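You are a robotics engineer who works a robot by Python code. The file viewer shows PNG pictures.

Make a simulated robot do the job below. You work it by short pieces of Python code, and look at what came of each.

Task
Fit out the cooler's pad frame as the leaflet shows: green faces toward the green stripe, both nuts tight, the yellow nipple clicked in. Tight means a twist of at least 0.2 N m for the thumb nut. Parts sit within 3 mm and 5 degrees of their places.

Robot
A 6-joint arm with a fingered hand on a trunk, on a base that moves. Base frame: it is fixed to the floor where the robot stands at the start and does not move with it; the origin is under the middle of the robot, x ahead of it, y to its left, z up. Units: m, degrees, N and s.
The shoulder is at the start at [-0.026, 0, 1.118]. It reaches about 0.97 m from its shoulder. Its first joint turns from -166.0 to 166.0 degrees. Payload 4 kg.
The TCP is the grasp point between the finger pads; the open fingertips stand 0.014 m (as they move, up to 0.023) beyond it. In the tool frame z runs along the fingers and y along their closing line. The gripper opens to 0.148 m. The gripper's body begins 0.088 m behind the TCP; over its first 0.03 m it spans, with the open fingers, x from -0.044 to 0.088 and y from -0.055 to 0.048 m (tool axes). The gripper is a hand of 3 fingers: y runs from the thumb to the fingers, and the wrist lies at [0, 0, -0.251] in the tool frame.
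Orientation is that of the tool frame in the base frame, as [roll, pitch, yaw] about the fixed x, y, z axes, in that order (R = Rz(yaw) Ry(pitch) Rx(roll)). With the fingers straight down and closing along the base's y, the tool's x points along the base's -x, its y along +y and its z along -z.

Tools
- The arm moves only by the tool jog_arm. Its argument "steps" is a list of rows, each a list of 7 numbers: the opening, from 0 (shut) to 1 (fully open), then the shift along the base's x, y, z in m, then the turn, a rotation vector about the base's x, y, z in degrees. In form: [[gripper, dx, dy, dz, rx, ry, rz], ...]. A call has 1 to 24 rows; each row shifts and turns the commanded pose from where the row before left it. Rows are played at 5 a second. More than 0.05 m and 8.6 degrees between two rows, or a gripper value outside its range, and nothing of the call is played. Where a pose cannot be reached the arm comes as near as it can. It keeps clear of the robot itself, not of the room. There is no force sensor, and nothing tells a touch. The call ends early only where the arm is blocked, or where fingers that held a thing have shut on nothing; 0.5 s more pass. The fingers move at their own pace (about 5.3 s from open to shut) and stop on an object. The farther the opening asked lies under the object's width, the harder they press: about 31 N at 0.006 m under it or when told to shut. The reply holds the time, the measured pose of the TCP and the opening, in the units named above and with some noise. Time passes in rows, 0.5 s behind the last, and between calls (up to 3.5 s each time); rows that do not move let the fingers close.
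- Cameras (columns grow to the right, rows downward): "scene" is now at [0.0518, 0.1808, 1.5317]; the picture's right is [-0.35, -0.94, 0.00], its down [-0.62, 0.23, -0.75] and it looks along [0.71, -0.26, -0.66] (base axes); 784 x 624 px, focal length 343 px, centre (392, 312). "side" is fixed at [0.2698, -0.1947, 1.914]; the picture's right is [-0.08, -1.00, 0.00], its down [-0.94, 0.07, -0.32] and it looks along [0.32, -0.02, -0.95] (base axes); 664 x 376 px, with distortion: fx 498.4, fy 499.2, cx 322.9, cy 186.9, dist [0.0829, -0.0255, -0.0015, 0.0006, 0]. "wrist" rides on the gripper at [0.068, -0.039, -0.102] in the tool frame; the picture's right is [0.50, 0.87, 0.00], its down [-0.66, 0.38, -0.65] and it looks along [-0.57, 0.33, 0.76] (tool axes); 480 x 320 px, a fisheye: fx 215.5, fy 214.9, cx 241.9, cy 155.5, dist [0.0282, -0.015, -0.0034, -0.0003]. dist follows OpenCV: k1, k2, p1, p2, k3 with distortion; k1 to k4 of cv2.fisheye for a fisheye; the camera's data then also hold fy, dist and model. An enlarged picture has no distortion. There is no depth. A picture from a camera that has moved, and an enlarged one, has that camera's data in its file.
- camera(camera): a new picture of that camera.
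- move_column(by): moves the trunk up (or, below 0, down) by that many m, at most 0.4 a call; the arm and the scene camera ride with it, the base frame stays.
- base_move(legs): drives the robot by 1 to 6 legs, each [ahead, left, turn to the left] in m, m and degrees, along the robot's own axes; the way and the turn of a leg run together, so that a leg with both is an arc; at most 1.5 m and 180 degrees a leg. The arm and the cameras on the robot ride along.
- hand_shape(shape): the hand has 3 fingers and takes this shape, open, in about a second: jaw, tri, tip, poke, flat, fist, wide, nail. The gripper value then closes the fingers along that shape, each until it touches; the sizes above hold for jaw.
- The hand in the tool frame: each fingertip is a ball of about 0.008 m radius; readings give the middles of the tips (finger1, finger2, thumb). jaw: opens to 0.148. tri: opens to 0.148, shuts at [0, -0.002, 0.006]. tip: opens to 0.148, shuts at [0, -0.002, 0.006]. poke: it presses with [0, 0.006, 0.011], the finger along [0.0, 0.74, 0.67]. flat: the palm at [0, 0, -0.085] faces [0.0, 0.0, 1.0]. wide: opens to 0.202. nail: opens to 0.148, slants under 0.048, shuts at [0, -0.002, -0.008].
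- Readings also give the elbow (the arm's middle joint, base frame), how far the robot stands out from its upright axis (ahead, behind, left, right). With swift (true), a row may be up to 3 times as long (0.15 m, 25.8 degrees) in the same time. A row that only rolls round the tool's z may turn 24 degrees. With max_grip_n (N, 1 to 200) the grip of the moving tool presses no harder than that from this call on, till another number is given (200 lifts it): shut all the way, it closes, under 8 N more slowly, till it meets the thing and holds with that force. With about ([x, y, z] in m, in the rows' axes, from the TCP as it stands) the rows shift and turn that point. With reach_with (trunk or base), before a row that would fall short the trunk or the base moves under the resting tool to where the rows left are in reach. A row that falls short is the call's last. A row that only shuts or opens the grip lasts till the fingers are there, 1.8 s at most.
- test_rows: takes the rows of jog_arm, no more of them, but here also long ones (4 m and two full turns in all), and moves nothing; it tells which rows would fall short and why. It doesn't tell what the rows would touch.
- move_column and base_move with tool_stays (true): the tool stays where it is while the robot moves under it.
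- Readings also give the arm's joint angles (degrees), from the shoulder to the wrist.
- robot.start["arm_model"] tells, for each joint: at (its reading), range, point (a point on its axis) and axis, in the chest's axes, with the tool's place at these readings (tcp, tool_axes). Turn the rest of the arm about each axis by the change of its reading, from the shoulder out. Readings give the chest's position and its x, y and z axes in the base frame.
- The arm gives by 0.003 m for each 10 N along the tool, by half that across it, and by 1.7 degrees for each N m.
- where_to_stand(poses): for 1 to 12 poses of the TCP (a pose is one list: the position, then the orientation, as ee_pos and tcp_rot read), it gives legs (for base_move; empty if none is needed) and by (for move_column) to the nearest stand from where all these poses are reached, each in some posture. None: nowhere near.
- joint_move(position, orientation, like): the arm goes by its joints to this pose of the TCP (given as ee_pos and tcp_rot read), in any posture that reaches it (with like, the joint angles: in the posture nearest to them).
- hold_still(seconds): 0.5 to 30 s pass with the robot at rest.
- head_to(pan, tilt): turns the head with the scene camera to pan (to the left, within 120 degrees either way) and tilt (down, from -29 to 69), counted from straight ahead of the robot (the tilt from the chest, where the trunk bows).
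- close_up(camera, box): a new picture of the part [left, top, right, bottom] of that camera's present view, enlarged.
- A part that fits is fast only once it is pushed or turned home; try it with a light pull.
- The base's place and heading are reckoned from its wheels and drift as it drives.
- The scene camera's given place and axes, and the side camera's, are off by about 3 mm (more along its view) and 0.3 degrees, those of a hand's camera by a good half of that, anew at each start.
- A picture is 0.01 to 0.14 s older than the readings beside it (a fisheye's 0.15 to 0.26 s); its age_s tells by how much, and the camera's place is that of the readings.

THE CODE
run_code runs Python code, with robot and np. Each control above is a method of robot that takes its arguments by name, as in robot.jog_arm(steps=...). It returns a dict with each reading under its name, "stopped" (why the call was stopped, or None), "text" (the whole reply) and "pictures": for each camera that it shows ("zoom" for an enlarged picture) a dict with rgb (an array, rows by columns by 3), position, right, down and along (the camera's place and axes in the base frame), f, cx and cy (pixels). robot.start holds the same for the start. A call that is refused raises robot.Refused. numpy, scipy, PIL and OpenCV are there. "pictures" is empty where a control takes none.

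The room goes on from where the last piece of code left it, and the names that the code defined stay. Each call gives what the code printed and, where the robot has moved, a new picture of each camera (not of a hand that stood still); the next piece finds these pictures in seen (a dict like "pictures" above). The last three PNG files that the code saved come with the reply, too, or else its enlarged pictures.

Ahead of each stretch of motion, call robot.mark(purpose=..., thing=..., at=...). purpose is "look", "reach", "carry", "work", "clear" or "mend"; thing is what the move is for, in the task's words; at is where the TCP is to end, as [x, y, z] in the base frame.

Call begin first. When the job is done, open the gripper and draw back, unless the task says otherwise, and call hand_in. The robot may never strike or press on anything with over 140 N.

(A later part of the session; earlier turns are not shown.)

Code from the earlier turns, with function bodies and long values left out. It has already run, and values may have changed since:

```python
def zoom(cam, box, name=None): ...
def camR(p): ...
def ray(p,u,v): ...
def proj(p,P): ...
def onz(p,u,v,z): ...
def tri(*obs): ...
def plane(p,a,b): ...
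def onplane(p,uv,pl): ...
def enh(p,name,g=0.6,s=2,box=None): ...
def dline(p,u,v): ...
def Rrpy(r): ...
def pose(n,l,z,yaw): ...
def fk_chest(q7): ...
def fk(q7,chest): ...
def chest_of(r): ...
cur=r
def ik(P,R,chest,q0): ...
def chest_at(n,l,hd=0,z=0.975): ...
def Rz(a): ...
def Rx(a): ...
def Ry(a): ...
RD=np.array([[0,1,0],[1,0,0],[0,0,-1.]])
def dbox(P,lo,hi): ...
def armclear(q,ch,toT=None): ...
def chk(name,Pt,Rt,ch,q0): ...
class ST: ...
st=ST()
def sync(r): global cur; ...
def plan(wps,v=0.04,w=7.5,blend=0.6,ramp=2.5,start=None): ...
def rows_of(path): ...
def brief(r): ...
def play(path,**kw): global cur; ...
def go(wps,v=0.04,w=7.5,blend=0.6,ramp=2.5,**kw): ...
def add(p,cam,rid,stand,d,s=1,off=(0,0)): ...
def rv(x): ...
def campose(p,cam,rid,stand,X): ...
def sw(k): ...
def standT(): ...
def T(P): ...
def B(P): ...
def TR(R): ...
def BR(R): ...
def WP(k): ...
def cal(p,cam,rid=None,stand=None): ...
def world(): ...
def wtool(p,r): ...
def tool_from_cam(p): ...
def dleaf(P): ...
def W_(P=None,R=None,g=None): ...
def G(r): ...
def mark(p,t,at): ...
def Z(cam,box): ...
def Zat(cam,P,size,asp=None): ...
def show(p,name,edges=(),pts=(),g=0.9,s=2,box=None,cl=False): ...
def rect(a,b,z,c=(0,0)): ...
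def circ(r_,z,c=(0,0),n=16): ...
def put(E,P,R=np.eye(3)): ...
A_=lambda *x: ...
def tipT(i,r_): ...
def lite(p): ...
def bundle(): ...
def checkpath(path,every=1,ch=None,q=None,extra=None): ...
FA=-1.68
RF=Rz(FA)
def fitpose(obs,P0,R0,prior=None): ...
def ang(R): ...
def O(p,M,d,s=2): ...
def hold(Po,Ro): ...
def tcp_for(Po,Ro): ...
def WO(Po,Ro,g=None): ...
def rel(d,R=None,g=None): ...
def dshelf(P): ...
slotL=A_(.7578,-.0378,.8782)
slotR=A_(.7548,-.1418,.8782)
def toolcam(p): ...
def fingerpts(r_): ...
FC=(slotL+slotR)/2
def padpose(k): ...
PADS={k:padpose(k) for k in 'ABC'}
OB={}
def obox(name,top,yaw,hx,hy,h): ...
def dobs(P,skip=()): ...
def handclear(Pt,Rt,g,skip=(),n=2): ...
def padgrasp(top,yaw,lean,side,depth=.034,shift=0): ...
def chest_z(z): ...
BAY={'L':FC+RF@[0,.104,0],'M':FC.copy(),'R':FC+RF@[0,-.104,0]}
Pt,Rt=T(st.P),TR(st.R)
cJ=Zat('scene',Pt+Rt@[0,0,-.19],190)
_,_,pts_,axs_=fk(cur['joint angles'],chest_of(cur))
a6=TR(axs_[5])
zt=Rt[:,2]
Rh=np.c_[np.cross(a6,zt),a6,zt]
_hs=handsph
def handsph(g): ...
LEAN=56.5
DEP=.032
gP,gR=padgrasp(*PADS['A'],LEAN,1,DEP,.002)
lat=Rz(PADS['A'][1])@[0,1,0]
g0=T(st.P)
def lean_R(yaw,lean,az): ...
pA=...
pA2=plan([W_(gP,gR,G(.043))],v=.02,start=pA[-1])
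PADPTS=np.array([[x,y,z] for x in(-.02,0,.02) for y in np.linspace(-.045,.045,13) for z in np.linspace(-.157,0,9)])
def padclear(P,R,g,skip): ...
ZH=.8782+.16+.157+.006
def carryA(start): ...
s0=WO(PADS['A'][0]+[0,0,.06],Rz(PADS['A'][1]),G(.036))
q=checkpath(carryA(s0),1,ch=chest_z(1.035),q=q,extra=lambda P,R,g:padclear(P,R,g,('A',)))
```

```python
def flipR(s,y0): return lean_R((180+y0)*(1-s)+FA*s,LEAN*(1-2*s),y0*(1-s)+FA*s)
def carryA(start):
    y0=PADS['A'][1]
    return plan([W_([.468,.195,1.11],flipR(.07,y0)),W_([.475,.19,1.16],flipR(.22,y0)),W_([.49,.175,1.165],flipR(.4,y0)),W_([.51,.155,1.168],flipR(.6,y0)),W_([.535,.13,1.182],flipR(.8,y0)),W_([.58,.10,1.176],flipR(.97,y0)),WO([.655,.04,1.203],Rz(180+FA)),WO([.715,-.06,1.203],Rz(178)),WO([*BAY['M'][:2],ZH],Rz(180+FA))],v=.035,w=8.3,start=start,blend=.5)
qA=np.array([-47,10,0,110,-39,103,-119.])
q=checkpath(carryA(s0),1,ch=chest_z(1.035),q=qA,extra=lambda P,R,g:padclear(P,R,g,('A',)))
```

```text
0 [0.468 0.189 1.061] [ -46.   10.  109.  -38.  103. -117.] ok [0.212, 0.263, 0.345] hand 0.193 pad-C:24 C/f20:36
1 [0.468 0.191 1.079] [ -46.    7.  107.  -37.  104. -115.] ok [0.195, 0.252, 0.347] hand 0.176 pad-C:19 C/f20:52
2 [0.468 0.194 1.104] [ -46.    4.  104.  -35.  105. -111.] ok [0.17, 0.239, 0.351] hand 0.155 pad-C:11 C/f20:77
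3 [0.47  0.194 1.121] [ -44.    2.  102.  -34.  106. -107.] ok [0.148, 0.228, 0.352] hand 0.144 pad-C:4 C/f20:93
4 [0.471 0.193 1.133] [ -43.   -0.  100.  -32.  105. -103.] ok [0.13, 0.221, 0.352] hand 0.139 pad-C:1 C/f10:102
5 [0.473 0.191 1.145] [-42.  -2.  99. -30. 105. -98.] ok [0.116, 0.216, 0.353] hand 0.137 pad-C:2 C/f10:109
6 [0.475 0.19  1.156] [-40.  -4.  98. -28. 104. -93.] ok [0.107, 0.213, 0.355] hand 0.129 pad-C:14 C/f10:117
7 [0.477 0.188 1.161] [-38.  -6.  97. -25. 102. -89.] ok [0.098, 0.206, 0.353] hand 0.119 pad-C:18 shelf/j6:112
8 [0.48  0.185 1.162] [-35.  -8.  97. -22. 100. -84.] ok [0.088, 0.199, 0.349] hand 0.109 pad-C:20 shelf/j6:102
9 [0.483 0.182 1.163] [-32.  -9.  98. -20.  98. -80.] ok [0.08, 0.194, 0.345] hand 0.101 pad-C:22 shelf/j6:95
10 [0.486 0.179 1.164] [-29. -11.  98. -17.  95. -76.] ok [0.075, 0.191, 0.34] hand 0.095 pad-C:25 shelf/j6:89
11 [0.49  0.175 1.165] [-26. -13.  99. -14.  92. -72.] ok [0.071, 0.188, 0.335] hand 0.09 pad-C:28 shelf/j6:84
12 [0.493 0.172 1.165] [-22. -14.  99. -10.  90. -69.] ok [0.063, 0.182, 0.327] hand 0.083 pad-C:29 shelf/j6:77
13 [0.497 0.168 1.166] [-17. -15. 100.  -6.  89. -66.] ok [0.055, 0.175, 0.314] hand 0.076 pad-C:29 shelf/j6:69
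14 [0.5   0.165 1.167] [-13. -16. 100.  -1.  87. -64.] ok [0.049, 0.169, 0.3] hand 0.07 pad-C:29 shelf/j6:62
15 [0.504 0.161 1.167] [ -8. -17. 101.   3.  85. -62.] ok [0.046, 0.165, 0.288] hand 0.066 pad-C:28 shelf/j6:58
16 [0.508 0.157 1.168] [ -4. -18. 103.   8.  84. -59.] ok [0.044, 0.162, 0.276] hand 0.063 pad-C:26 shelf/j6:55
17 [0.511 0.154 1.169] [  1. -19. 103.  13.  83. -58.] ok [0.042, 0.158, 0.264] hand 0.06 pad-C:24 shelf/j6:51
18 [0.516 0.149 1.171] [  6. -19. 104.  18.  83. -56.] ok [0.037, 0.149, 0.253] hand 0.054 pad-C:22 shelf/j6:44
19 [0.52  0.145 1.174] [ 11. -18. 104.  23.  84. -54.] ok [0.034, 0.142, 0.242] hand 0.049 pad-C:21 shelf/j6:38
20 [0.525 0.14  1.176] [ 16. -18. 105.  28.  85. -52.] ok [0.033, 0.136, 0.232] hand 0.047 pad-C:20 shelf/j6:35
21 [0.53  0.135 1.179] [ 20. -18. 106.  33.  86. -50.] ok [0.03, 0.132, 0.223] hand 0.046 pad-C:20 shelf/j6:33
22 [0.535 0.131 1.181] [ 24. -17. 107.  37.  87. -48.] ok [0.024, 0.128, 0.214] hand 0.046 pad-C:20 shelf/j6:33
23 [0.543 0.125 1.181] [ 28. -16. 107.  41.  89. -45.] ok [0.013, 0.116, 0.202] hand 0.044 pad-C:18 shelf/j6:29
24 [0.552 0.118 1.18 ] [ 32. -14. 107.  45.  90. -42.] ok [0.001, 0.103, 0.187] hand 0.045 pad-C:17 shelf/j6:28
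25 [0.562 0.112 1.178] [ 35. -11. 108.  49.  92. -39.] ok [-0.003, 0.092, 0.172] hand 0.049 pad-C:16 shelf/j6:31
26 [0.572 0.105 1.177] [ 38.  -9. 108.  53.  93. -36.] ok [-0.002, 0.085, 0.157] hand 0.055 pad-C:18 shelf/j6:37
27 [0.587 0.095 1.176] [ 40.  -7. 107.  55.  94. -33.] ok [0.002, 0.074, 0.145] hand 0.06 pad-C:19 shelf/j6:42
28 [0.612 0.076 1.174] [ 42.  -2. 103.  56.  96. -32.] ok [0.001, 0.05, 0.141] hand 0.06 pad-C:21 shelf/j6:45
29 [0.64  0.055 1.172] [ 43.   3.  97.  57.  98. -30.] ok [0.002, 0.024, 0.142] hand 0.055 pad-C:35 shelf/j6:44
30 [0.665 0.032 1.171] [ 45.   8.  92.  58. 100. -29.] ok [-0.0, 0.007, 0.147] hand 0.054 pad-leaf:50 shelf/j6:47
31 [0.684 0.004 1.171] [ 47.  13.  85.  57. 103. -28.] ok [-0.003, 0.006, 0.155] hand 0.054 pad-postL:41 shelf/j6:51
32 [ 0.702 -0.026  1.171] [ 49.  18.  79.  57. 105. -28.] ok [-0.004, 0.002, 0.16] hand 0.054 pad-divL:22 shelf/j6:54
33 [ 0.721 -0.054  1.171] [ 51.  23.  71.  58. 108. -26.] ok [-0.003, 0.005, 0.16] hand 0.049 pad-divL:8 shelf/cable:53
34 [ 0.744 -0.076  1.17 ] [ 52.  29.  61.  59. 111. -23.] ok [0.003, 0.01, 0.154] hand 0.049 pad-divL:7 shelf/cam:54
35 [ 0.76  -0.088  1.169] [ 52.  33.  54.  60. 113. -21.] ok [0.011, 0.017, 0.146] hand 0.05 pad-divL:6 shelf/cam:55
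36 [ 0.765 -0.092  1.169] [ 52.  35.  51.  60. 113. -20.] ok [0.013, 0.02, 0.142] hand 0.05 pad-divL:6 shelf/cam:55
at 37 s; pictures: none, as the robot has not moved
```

```python
LEAN=57;DEP=.031
gP,gR=padgrasp(*PADS['C'],LEAN,1,DEP,.007);lat=Rz(10)@[0,1,0];nor=Rz(10)@[1,0,0]
pC=plan([W_(g0+[-.032,0,.02],None,G(.033)),W_([.675,.0,1.056],RD),W_([.63,.09,1.062],lean_R(20,0,10)),W_([.59,.13,1.07],lean_R(90,12,10),G(.04)),W_([.565,.15,1.082],lean_R(150,36,10),G(.046)),W_(gP+nor*.002+lat*.012+[0,0,.085],gR,G(.048))],v=.042,w=8.3,blend=.6,start=(st.P,st.R,G(.033)))
q=checkpath(pC,2,extra=lambda P,R,g:handclear(P,R,g))
pC2=plan([W_(gP+nor*.0015,gR,G(.047))],v=.02,start=pC[-1]);q=checkpath(pC2,1,q=q,extra=lambda P,R,g:handclear(P,R,g,n=3))
st.hP=gR.T@(PADS['C'][0]-gP);st.hR=gR.T@Rz(10)
def carryC(start=None): return plan([WO(PADS['C'][0]+[.001,0,.045],Rz(10)),WO([.60,.11,1.11],Rz(7)),WO([.66,.05,1.17],Rz(2)),WO([.70,.02,1.204],RF),WO([*BAY['L'][:2],ZH],RF)],v=.03,start=start,blend=.4)
for z in(.975,.995):
    checkpath(carryC(W_(gP,gR,G(.036))),1,ch=chest_z(z),q=q,extra=lambda P,R,g:padclear(P,R,g,('C',)))
print('end',handclear(*tcp_for(BAY['L']+[0,0,.157],RF),G(.036),n=3))
```

```text
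0 [ 0.731 -0.037  1.025] [26. 10. 80.  5. 76. -5.] ok [0.039, 0.029, 0.135] hand 0.083 divL/f10:6 postL/f01:37
2 [ 0.685 -0.01   1.05 ] [24.  3. 86.  5. 79. -4.] ok [0.024, 0.014, 0.151] hand 0.048 divL/f10:24 postL/f01:33
4 [0.645 0.06  1.06 ] [13. -2. 90.  3. 80. -7.] ok [0.019, 0.017, 0.164] hand 0.058 C/f20:51 leaf/f22:63
6 [0.624 0.095 1.063] [  6.  -4.  92.  -0.  81. -16.] ok [0.019, 0.035, 0.181] hand 0.084 C/f20:30 postL/f11:70
8 [0.615 0.105 1.065] [  2.  -4.  92.  -4.  83. -28.] ok [0.017, 0.044, 0.192] hand 0.096 C/f20:31 shelf/j6:71
10 [0.606 0.114 1.067] [ -2.  -5.  92.  -7.  84. -40.] ok [0.018, 0.056, 0.204] hand 0.1 C/f00:24 shelf/j6:70
12 [0.597 0.123 1.069] [ -6.  -5.  93. -11.  84. -51.] ok [0.017, 0.071, 0.216] hand 0.1 C/f00:23 A/f00:58
14 [0.588 0.131 1.071] [-10.  -5.  93. -15.  86. -63.] ok [0.017, 0.083, 0.229] hand 0.101 C/f00:25 A/f00:46
16 [0.582 0.137 1.074] [-14.  -3.  91. -20.  91. -73.] ok [0.021, 0.088, 0.242] hand 0.104 C/f00:31 A/f00:43
18 [0.575 0.142 1.077] [-19.  -1.  91. -25.  95. -84.] ok [0.029, 0.101, 0.255] hand 0.11 C/f10:28 A/f00:45
20 [0.569 0.147 1.08 ] [-24.  -0.  92. -30.  98. -95.] ok [0.046, 0.12, 0.266] hand 0.119 C/f10:18 B/f00:50
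22 [0.563 0.151 1.082] [ -28.    2.   92.  -35.  102. -106.] ok [0.066, 0.138, 0.275] hand 0.132 C/f10:13 A/f10:54
24 [0.556 0.153 1.081] [ -30.    5.   92.  -39.  107. -117.] ok [0.089, 0.154, 0.279] hand 0.134 C/f10:9 A/f10:35
26 [0.55  0.155 1.081] [ -33.    7.   94.  -43.  110. -128.] ok [0.12, 0.179, 0.284] hand 0.142 C/f10:8 A/f11:19
28 [0.547 0.155 1.081] [ -35.    7.   95.  -45.  111. -133.] ok [0.134, 0.19, 0.287] hand 0.147 C/f10:11 A/f11:13
0 [0.547 0.155 1.077] [ -35.    8.   96.  -45.  111. -132.] ok [0.137, 0.192, 0.286] hand 0.151 C/f10:8 A/f11:10 B/f10:47
1 [0.548 0.153 1.065] [ -34.    8.   97.  -45.  109. -131.] ok [0.146, 0.197, 0.283] hand 0.162 C/f10:3 A/f11:4 B/f10:44
2 [0.548 0.151 1.047] [ -34.    9.   99.  -44.  107. -130.] ok [0.161, 0.205, 0.278] hand 0.18 A/f12:3 C/f10:3 B/f10:41
3 [0.548 0.148 1.029] [ -33.    9.  101.  -44.  104. -128.] ok [0.171, 0.215, 0.274] hand 0.198 A/f12:2 C/f10:3 B/f00:29
4 [0.549 0.145 1.011] [ -33.   10.  103.  -44.  102. -126.] ok [0.178, 0.223, 0.269] hand 0.205 A/f12:2 C/f10:3 B/f00:15
5 [0.549 0.144 0.999] [ -32.   11.  104.  -44.  101. -125.] ok [0.181, 0.227, 0.267] hand 0.203 A/f12:2 C/f10:3 B/f00:10
6 [0.549 0.143 0.996] [ -32.   11.  104.  -44.  100. -125.] ok [0.182, 0.229, 0.266] hand 0.202 A/f12:2 C/f10:3 B/f00:9
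0 [0.548 0.143 1.002] [ -32.   11.  104.  -44.  101. -125.] ok [0.181, 0.227, 0.267] hand 0.202 pad-table:6 A/f12:2
1 [0.548 0.143 1.019] [ -33.    9.  103.  -44.  103. -127.] ok [0.175, 0.22, 0.27] hand 0.203 pad-table:23 A/f12:3
2 [0.554 0.139 1.043] [ -32.    8.  100.  -45.  106. -130.] ok [0.159, 0.203, 0.272] hand 0.183 pad-A:31 A/f12:8
3 [0.572 0.128 1.062] [ -29.    8.   97.  -46.  107. -134.] ok [0.135, 0.179, 0.266] hand 0.164 pad-A:47 A/f11:25
4 [0.59  0.115 1.079] [ -26.    8.   93.  -48.  108. -138.] ok [0.111, 0.155, 0.26] hand 0.146 pad-A:66 A/f11:47
5 [0.608 0.099 1.096] [ -23.    8.   90.  -49.  108. -142.] ok [0.089, 0.133, 0.254] hand 0.129 pad-leaf:74 B/f11:70
6 [0.624 0.082 1.113] [ -19.    8.   86.  -50.  109. -145.] ok [0.071, 0.111, 0.248] hand 0.113 pad-leaf:63 leaf/f00:81
7 [0.641 0.066 1.13 ] [ -16.    9.   82.  -51.  110. -149.] ok [0.052, 0.089, 0.244] hand 0.096 pad-leaf:60 leaf/f00:76
8 [0.659 0.051 1.146] [ -13.   11.   77.  -52.  111. -154.] ok [0.036, 0.069, 0.236] hand 0.08 pad-postL:48 shelf/j6:80
9 [0.679 0.037 1.162] [ -10.   13.   70.  -53.  112. -158.] ok [0.022, 0.053, 0.227] hand 0.064 pad-divL:28 shelf/j6:64
10 [0.701 0.027 1.172] [  -7.   17.   62.  -54.  113. -162.] ok [0.013, 0.049, 0.215] hand 0.054 pad-divL:9 shelf/j6:54
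11 [0.728 0.024 1.171] [  -5.   22.   55.  -56.  113. -166.] ok [0.013, 0.054, 0.2] hand 0.054 pad-studL:3 shelf/j6:55
12 [0.745 0.022 1.17 ] [  -5.   25.   49.  -56.  114. -169.] ok [0.014, 0.058, 0.189] hand 0.055 pad-studL:5 shelf/j6:56
13 [0.751 0.021 1.17 ] [  -4.   26.   47.  -57.  114. -170.] ok [0.014, 0.06, 0.184] hand 0.055 pad-studL:5 shelf/j6:56
0 [0.548 0.143 1.002] [ -32.   12.  106.  -43.   98. -124.] ok [0.175, 0.222, 0.274] hand 0.202 pad-table:6 A/f12:2
1 [0.548 0.143 1.019] [ -32.   11.  104.  -44.  100. -125.] ok [0.169, 0.216, 0.277] hand 0.203 pad-table:23 A/f12:3
2 [0.554 0.139 1.043] [ -32.   10.  102.  -44.  103. -128.] ok [0.155, 0.2, 0.279] hand 0.183 pad-A:31 A/f12:8
3 [0.572 0.128 1.062] [ -29.    9.   99.  -46.  104. -132.] ok [0.133, 0.176, 0.273] hand 0.164 pad-A:47 A/f11:25
4 [0.59  0.115 1.079] [ -26.    9.   96.  -47.  105. -136.] ok [0.11, 0.152, 0.267] hand 0.146 pad-A:66 A/f11:47
5 [0.608 0.099 1.096] [ -22.    9.   92.  -48.  106. -139.] ok [0.089, 0.129, 0.261] hand 0.129 pad-leaf:74 B/f11:70
6 [0.624 0.082 1.113] [ -19.    9.   89.  -49.  107. -143.] ok [0.068, 0.107, 0.255] hand 0.113 pad-leaf:63 leaf/f00:81
7 [0.641 0.066 1.13 ] [ -16.   10.   85.  -50.  107. -147.] ok [0.049, 0.085, 0.251] hand 0.096 pad-leaf:60 leaf/f00:76
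8 [0.659 0.051 1.146] [ -13.   11.   80.  -51.  108. -151.] ok [0.031, 0.065, 0.244] hand 0.08 pad-postL:48 shelf/j6:80
9 [0.679 0.037 1.162] [ -10.   14.   74.  -52.  110. -155.] ok [0.017, 0.048, 0.235] hand 0.064 pad-divL:28 shelf/j6:64
10 [0.701 0.027 1.172] [  -7.   17.   67.  -53.  111. -159.] ok [0.011, 0.042, 0.225] hand 0.054 pad-divL:9 shelf/j6:54
11 [0.728 0.024 1.171] [  -5.   22.   59.  -54.  111. -163.] ok [0.013, 0.047, 0.212] hand 0.054 pad-studL:3 shelf/j6:55
12 [0.745 0.022 1.17 ] [  -4.   25.   54.  -55.  112. -165.] ok [0.014, 0.053, 0.202] hand 0.055 pad-studL:5 shelf/j6:56
13 [0.751 0.021 1.17 ] [  -4.   26.   52.  -55.  112. -166.] ok [0.014, 0.054, 0.198] hand 0.055 pad-studL:5 shelf/j6:56
end postL/f10:1 divL/f00:15 studL/side:15
at 37 s; pictures: none, as the robot has not moved
```

```python
gP,gR=padgrasp(*PADS['C'],LEAN,1,DEP,.004)
mark('clear','second divider',g0+[-.032,0,.02])
p=[(st.P+[0,0,.0015],st.R,G(.033))]
r=play(p)
mark('reach','rear pad',gP)
pC=plan([W_(g0+[-.032,0,.02],None,G(.033)),W_([.675,.0,1.056],RD),W_([.63,.09,1.062],lean_R(20,0,10)),W_([.59,.14,1.07],lean_R(90,12,10),G(.04)),W_([.56,.185,1.075],lean_R(150,36,10),G(.046)),W_(gP+nor*.002+lat*.058+[0,0,.05],gR,G(.048))],v=.042,w=8.3,blend=.6)
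q=checkpath(pC[18:],1,q=[-19,-1,0,91,-25,95,-84],extra=lambda P,R,g:handclear(P,R,g))
assert all(min((v-handsph(g)[1]).min() for v in dobs(handsph(g)[0]@TR(R).T+T(P)).values())>.003 for P,R,g in pC)
r=play(pC)
PADE=rect(.02,.045,0)+rect(.02,.045,-.157)+[(A_(x,y,0),A_(x,y,-.157)) for x in(-.02,.02) for y in(-.045,.045)]
w=Z('wrist',[120,60,360,300]);Pt,Rt=tool_from_cam(w);tips=[Pt+Rt@tipT(i,.048) for i in range(3)]
show(w,'z1.png',put(PADE,PADS['C'][0],Rz(10)),tips)
c=Zat('scene',gP+[0,.04,.03],220);show(c,'z2.png',put(PADE[:4],PADS['C'][0],Rz(10)),tips,s=1.5)
```

```text
t 37.9 stopped None T [ 0.7396 -0.0367  1.0224] err mm [ 1.1  1.  -0.1] rot err [-0.01 -0.04  0.12] w 0.0238 q [26.4, 10.9, 0.0, 79.4, 5.1, 76.0, -5.5] chest [0.1617, -0.0811, 0.9752]
0 [0.572 0.166 1.073] [-22.   1.  89. -25.  96. -81.] ok [0.034, 0.103, 0.262] hand 0.115 C/f10:27 A/f00:39
1 [0.569 0.172 1.074] [-25.   2.  89. -27.  98. -86.] ok [0.042, 0.113, 0.269] hand 0.12 C/f10:25 A/f00:40
2 [0.565 0.178 1.074] [-27.   3.  89. -30. 100. -91.] ok [0.053, 0.124, 0.275] hand 0.126 C/f10:25 A/f00:42
3 [0.561 0.183 1.074] [-30.   4.  89. -32. 101. -97.] ok [0.065, 0.136, 0.28] hand 0.134 C/f10:28 A/f00:45
4 [0.557 0.187 1.071] [ -31.    5.   89.  -34.  103. -102.] ok [0.078, 0.145, 0.283] hand 0.144 C/f10:29 A/f00:46
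5 [0.554 0.189 1.066] [ -33.    7.   89.  -36.  105. -108.] ok [0.093, 0.154, 0.284] hand 0.151 C/f10:29 A/f00:46
6 [0.55  0.191 1.06 ] [ -34.    9.   90.  -37.  107. -113.] ok [0.111, 0.166, 0.285] hand 0.156 C/f10:29 A/f10:37
7 [0.546 0.194 1.055] [ -35.   11.   90.  -39.  109. -119.] ok [0.13, 0.181, 0.287] hand 0.164 A/f11:26 C/f10:28
8 [0.543 0.196 1.05 ] [ -37.   13.   91.  -41.  110. -124.] ok [0.149, 0.197, 0.29] hand 0.174 A/f11:16 C/f20:25
9 [0.541 0.197 1.047] [ -38.   13.   92.  -42.  111. -127.] ok [0.162, 0.208, 0.292] hand 0.18 A/f11:10 C/f20:22
10 [0.54  0.198 1.046] [ -38.   14.   92.  -43.  111. -128.] ok [0.166, 0.212, 0.292] hand 0.183 A/f11:8 C/f20:21
t 41.6 stopped None T [0.5866 0.1434 1.071 ] err mm [-1.2 -0.   0.6] rot err [ 0.08  0.16 -0.01] w 0.0637 q [-11.4, -4.5, 0.0, 92.4, -14.6, 86.6, -61.3] chest [0.1616, -0.0811, 0.9753]
t 44.7 stopped None T [0.5403 0.1976 1.0468] err mm [0.4 0.  1.1] rot err [-0.08 -0.12 -0.1 ] w 0.0786 q [-37.8, 13.5, 0.0, 92.5, -42.7, 110.9, -127.6] chest [0.1616, -0.081, 0.9753]
at 45 s; pictures: scene, wrist, side, z1.png, z2.png
```

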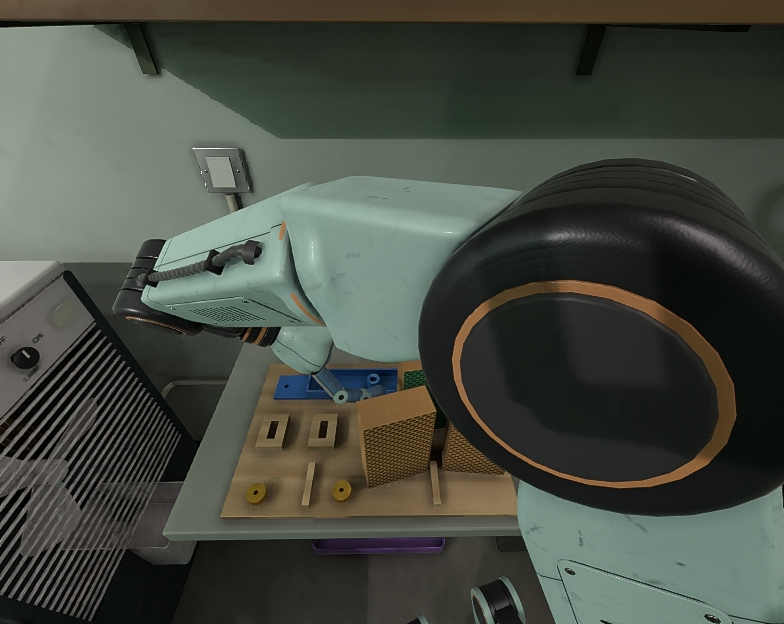

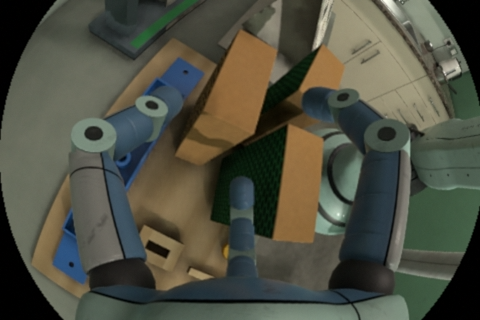

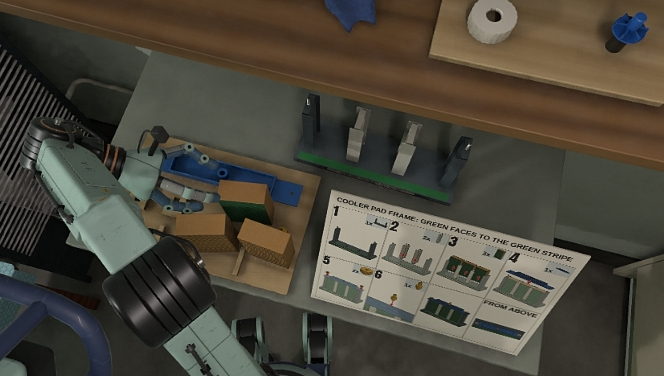

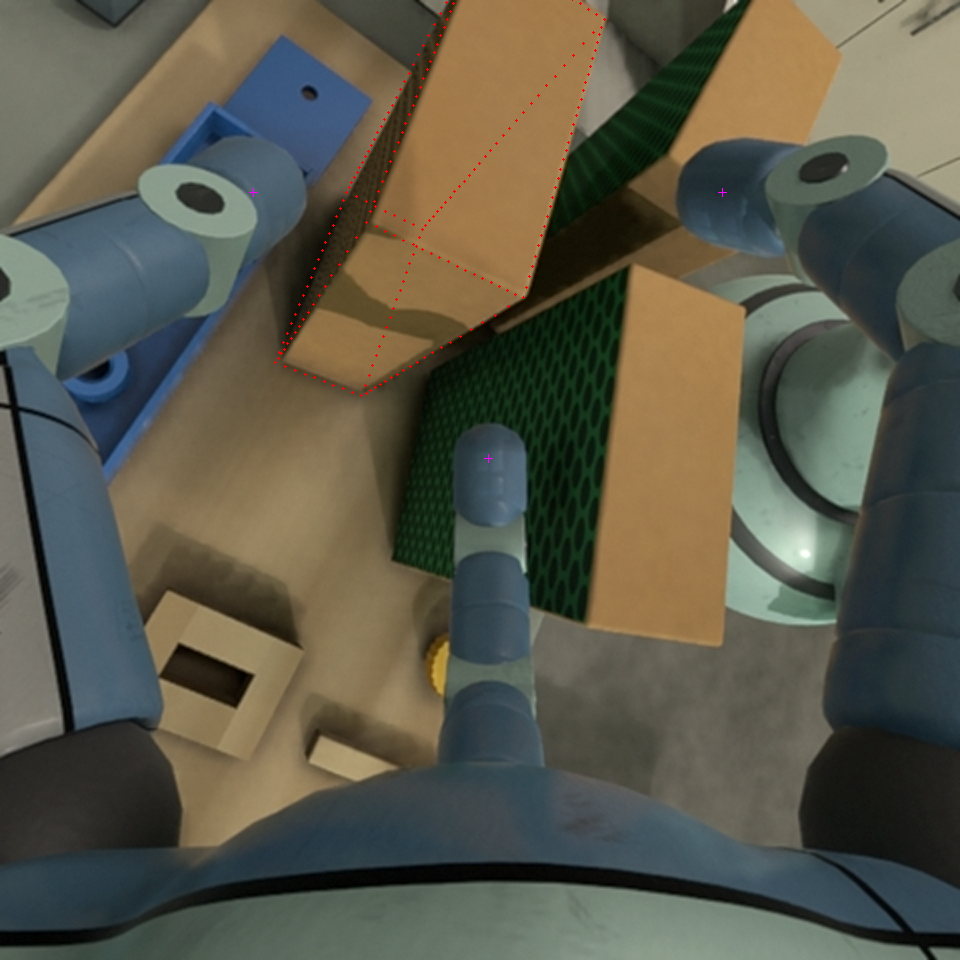

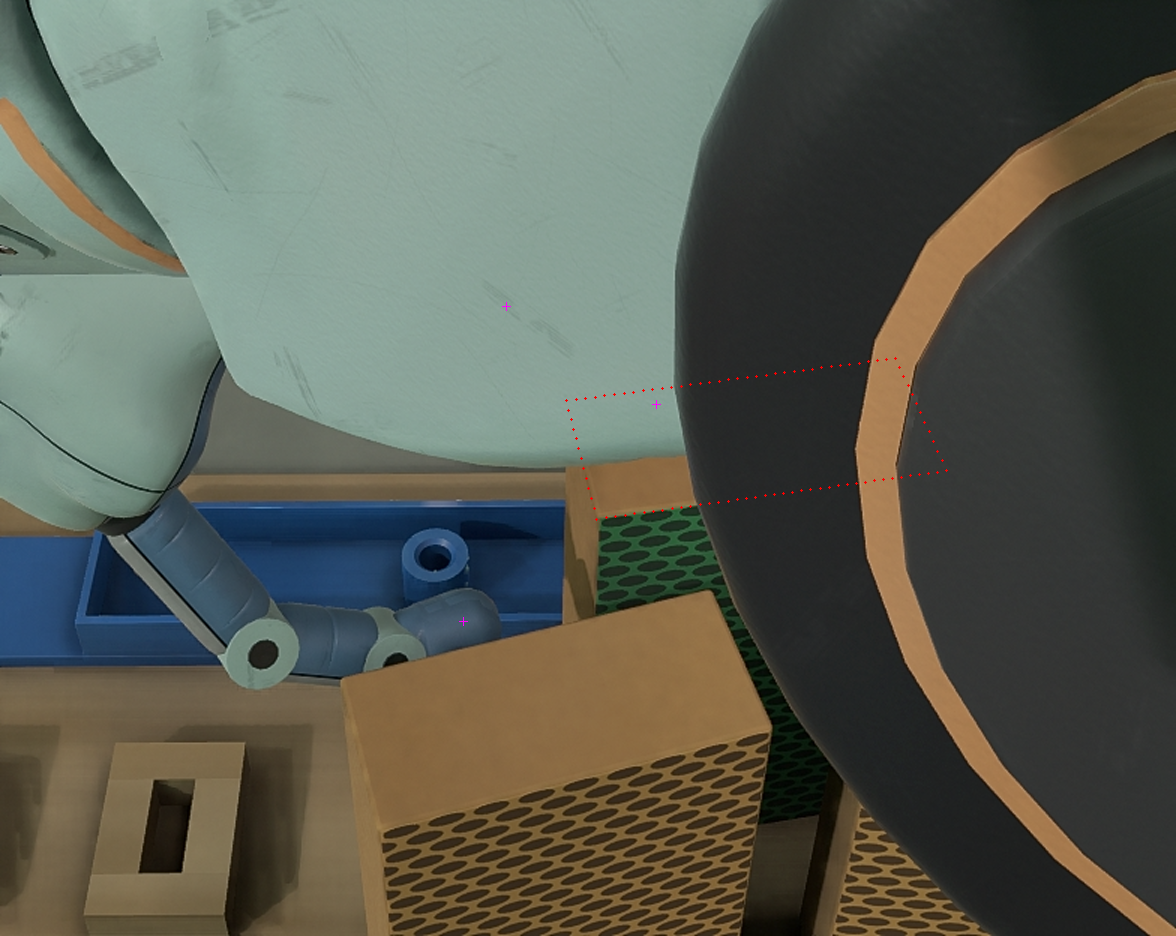

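```python
p=plan([W_(gP+nor*.0015,gR,G(.047))],v=.02)
checkpath(p,1,extra=lambda P,R,g:handclear(P,R,g))
r=play(p);print(r['fingertips'])
w=Z('wrist',[140,70,360,290]);Pt,Rt=tool_from_cam(w);tips=[Pt+Rt@tipT(i,.047) for i in range(3)]
show(w,'z1.png',put(PADE[:4],PADS['C'][0],Rz(10)),tips)
s_=Zat('side',gP+[-.01,.02,.02],130);show(s_,'z2.png',sum([put(PADE[:4],PADS[k][0],Rz(PADS[k][1])) for k in 'ABC'],[]),tips,g=.7)
```

```text
0 [0.54  0.195 1.043] [ -38.   13.   93.  -43.  110. -128.] ok [0.168, 0.212, 0.291] hand 0.185 A/f11:8 C/f20:19
1 [0.542 0.187 1.037] [ -37.   13.   95.  -43.  109. -127.] ok [0.171, 0.215, 0.288] hand 0.191 A/f11:7 C/f20:14
2 [0.544 0.175 1.026] [ -36.   12.   98.  -43.  107. -127.] ok [0.174, 0.219, 0.283] hand 0.201 A/f12:5 C/f10:8
3 [0.546 0.163 1.015] [ -34.   12.  100.  -43.  104. -126.] ok [0.178, 0.223, 0.277] hand 0.212 C/f10:3 A/f12:4
4 [0.548 0.15  1.005] [ -33.   11.  103.  -44.  102. -125.] ok [0.18, 0.226, 0.27] hand 0.209 A/f12:3 C/f10:3
5 [0.549 0.143 0.998] [ -32.   11.  104.  -44.  100. -125.] ok [0.181, 0.228, 0.266] hand 0.202 A/f12:2 C/f10:3
6 [0.55  0.14  0.996] [ -32.   11.  105.  -44.  100. -125.] ok [0.182, 0.228, 0.264] hand 0.199 A/f12:1 C/f10:3
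t 46.4 stopped None T [0.5492 0.1418 0.9971] err mm [-0.3  1.4  1.4] rot err [ 0.02 -0.11 -0.2 ] w 0.0786 q [-31.8, 10.7, 0.0, 104.8, -44.0, 100.1, -124.9] chest [0.1616, -0.0811, 0.9753]
[[0.0401, 0.0235, 0.0058], [-0.0412, 0.0237, 0.0058], [-0.0001, -0.0473, 0.0063]]
at 46 s; pictures: scene, wrist, side, z1.png, z2.png
```

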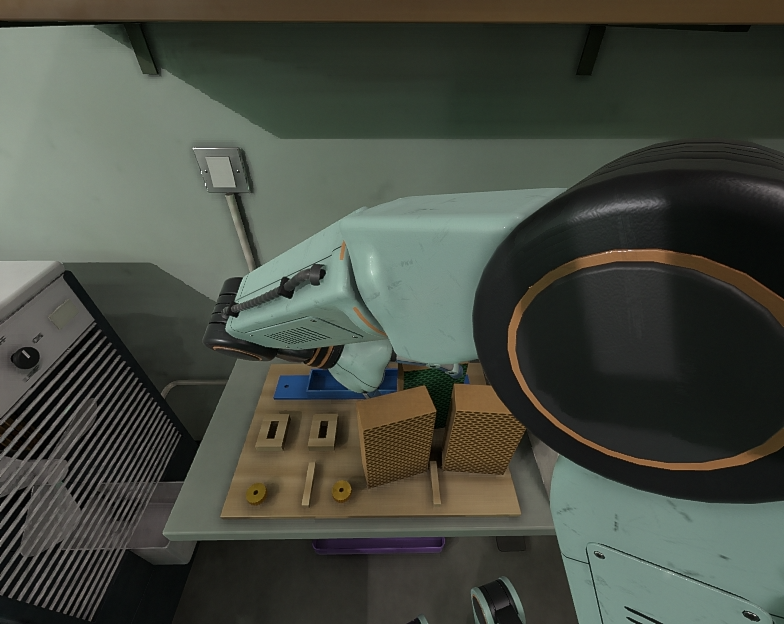

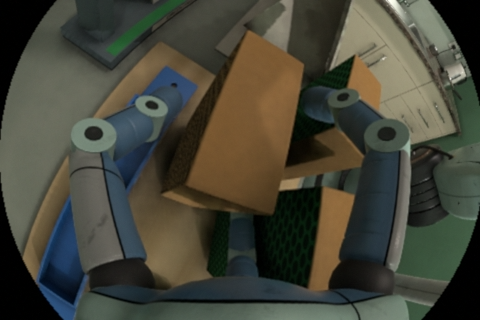

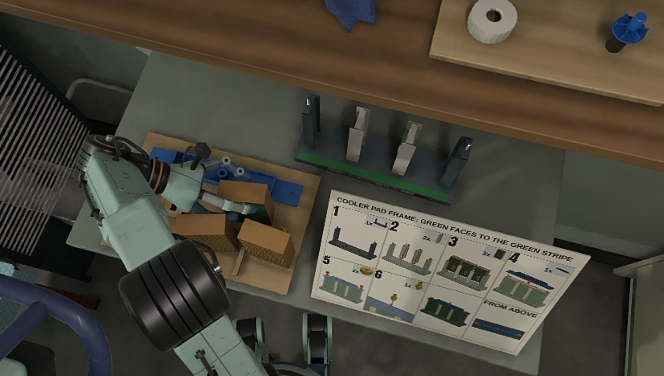

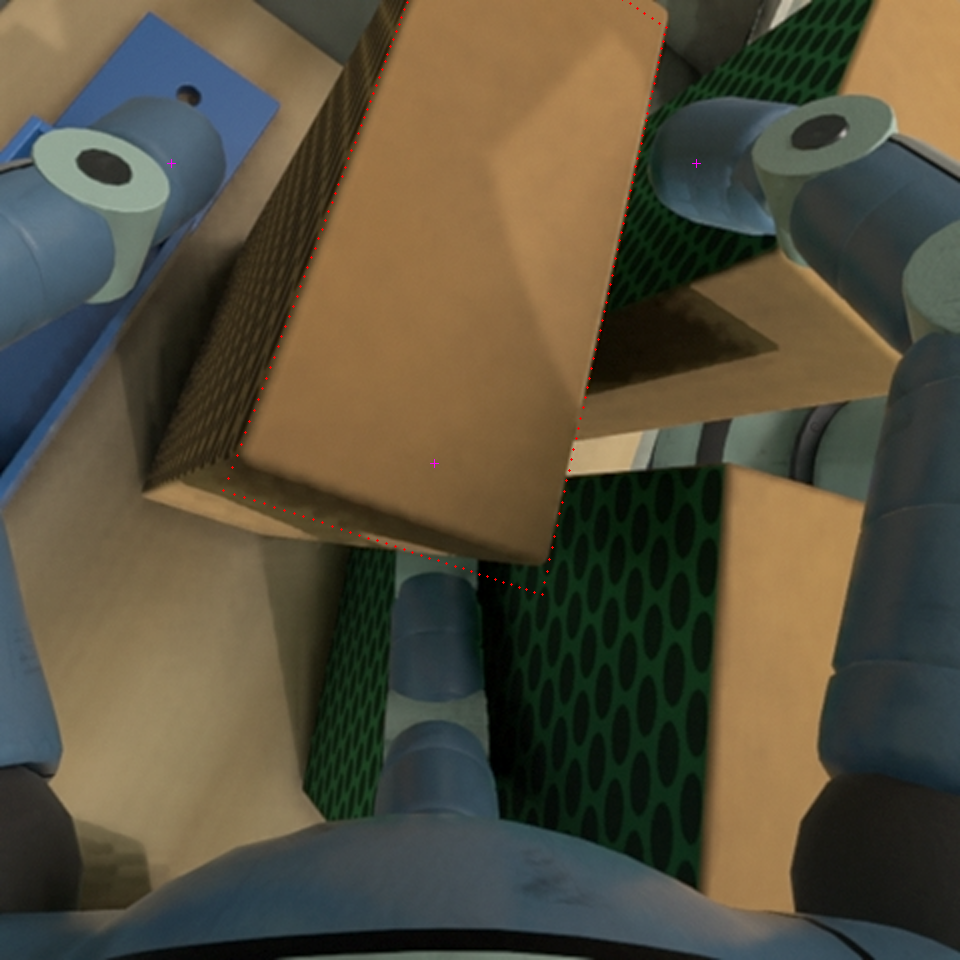

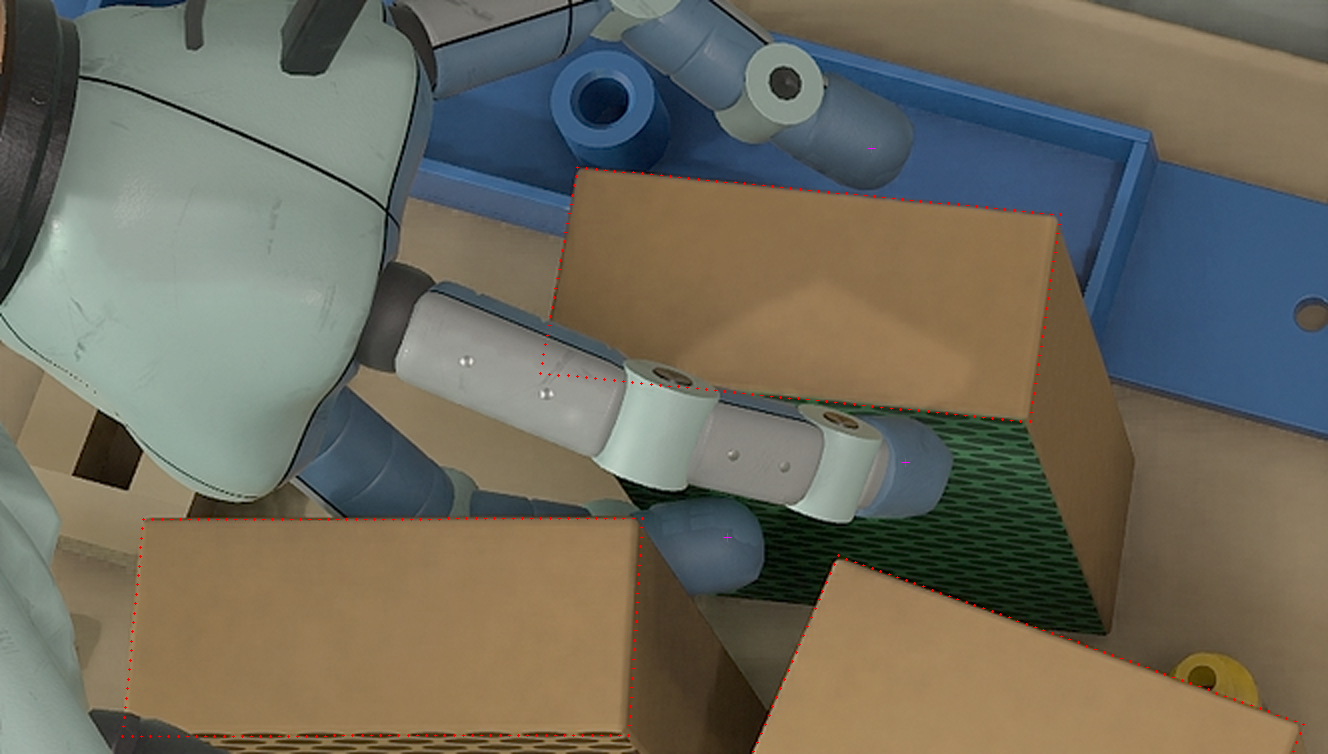

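```python
P,R,_=W_(gP+nor*.0005+[0,0,-.0015],gR)
r=play([(P,R,G(.041)),(P,R,G(.0325))],max_grip_n=15);print(r['fingertips'])
w=Z('wrist',[130,20,350,240]);Pt,Rt=tool_from_cam(w);tips=[Pt+Rt@np.array(t) for t in r['fingertips']]
show(w,'z1.png',put(PADE[:4],PADS['C'][0],Rz(10)),tips)
s_=Zat('side',gP+[-.01,.02,.02],130);show(s_,'z2.png',put(PADE,PADS['C'][0],Rz(10)),tips,g=.7)
```

```text
t 47.6 stopped None T [0.5483 0.1404 0.9958] err mm [-0.2  0.2  1.6] rot err [ 0.03 -0.16 -0.12] w 0.0489 q [-32.0, 10.7, 0.0, 105.2, -43.9, 99.9, -124.6] chest [0.1616, -0.0811, 0.9753]
[[0.018, 0.0163, 0.0035], [-0.0184, 0.0161, 0.0029], [0.0002, -0.0353, 0.006]]
at 48 s; pictures: scene, wrist, side, z1.png, z2.png
```

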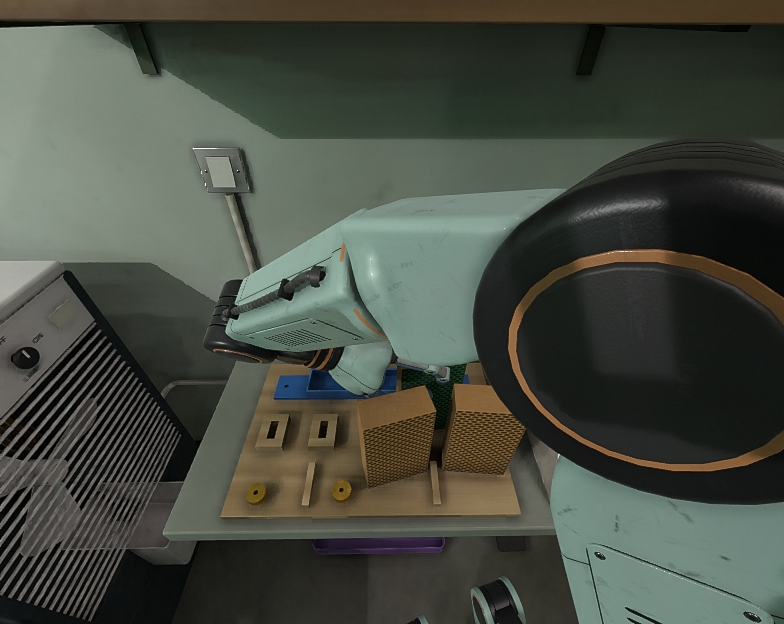

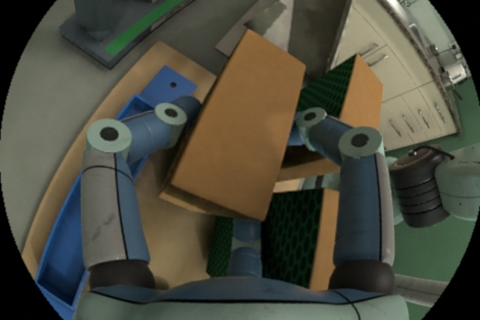

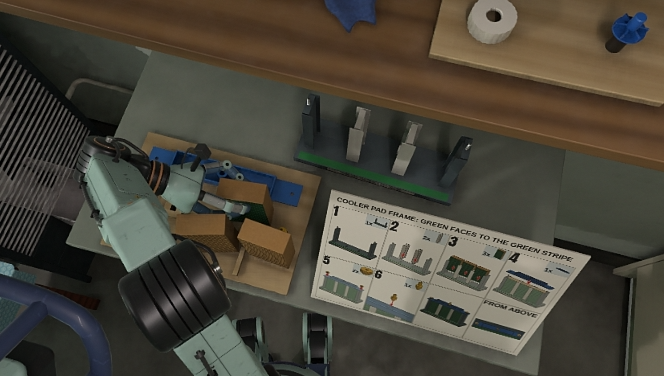

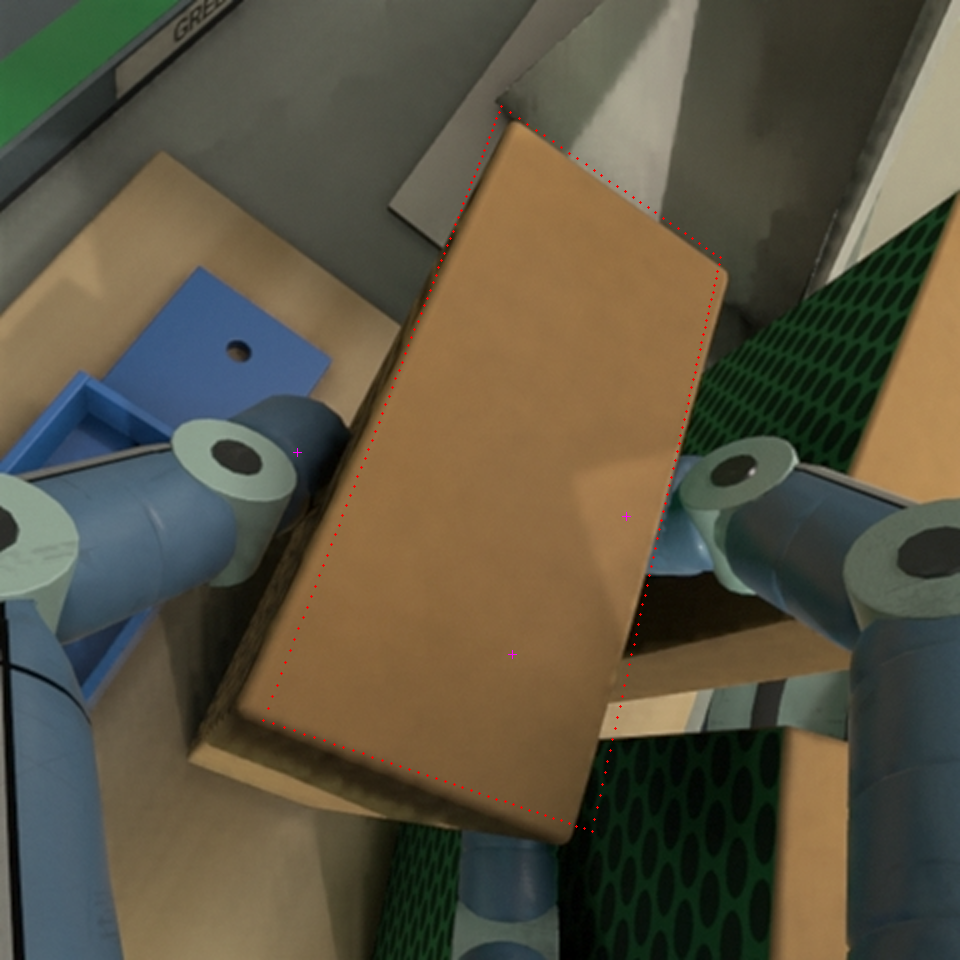

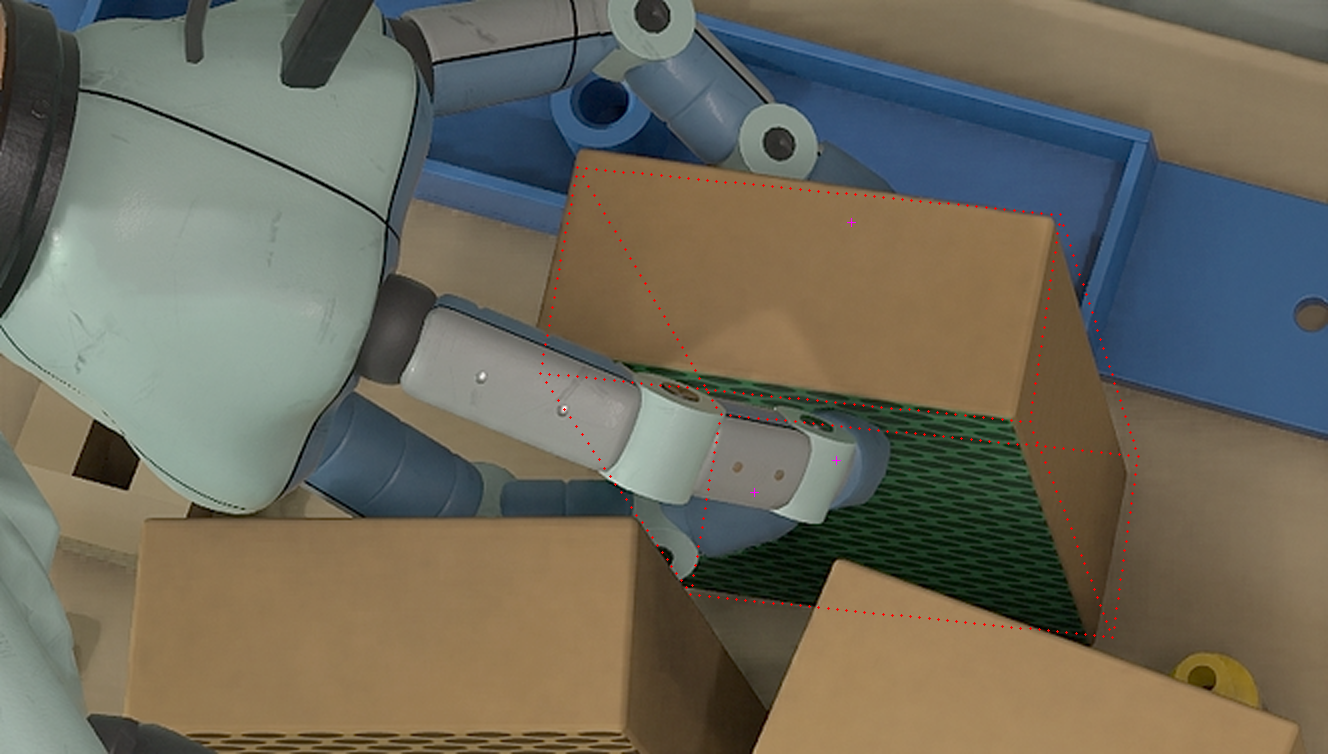

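```python
mark('carry','rear pad',[.749,.018,1.004])
r=robot.move_column(by=0.035);cur=r;st.P=st.P+[0,0,.035];brief(r);print(r['fingertips'])
w=Z('wrist',[130,20,350,240]);show(w,'z1.png',g=.8)
s_=Zat('side',gP+[.0,-.005,.0],111);show(s_,'z2.png',g=.7)
```

```text
t 48.6 stopped None T [0.5483 0.1411 1.0294] err mm [-0.3  0.9  0.2] rot err [ 0.02 -0.11 -0.2 ] w 0.05 q [-31.6, 11.7, 0.0, 104.8, -43.8, 99.5, -125.0] chest [0.1591, -0.0798, 1.0104]
[[0.0234, 0.0175, 0.004], [-0.0218, 0.0177, 0.0041], [0.0002, -0.0353, 0.006]]
at 49 s; pictures: scene, wrist, side, z1.png, z2.png
```

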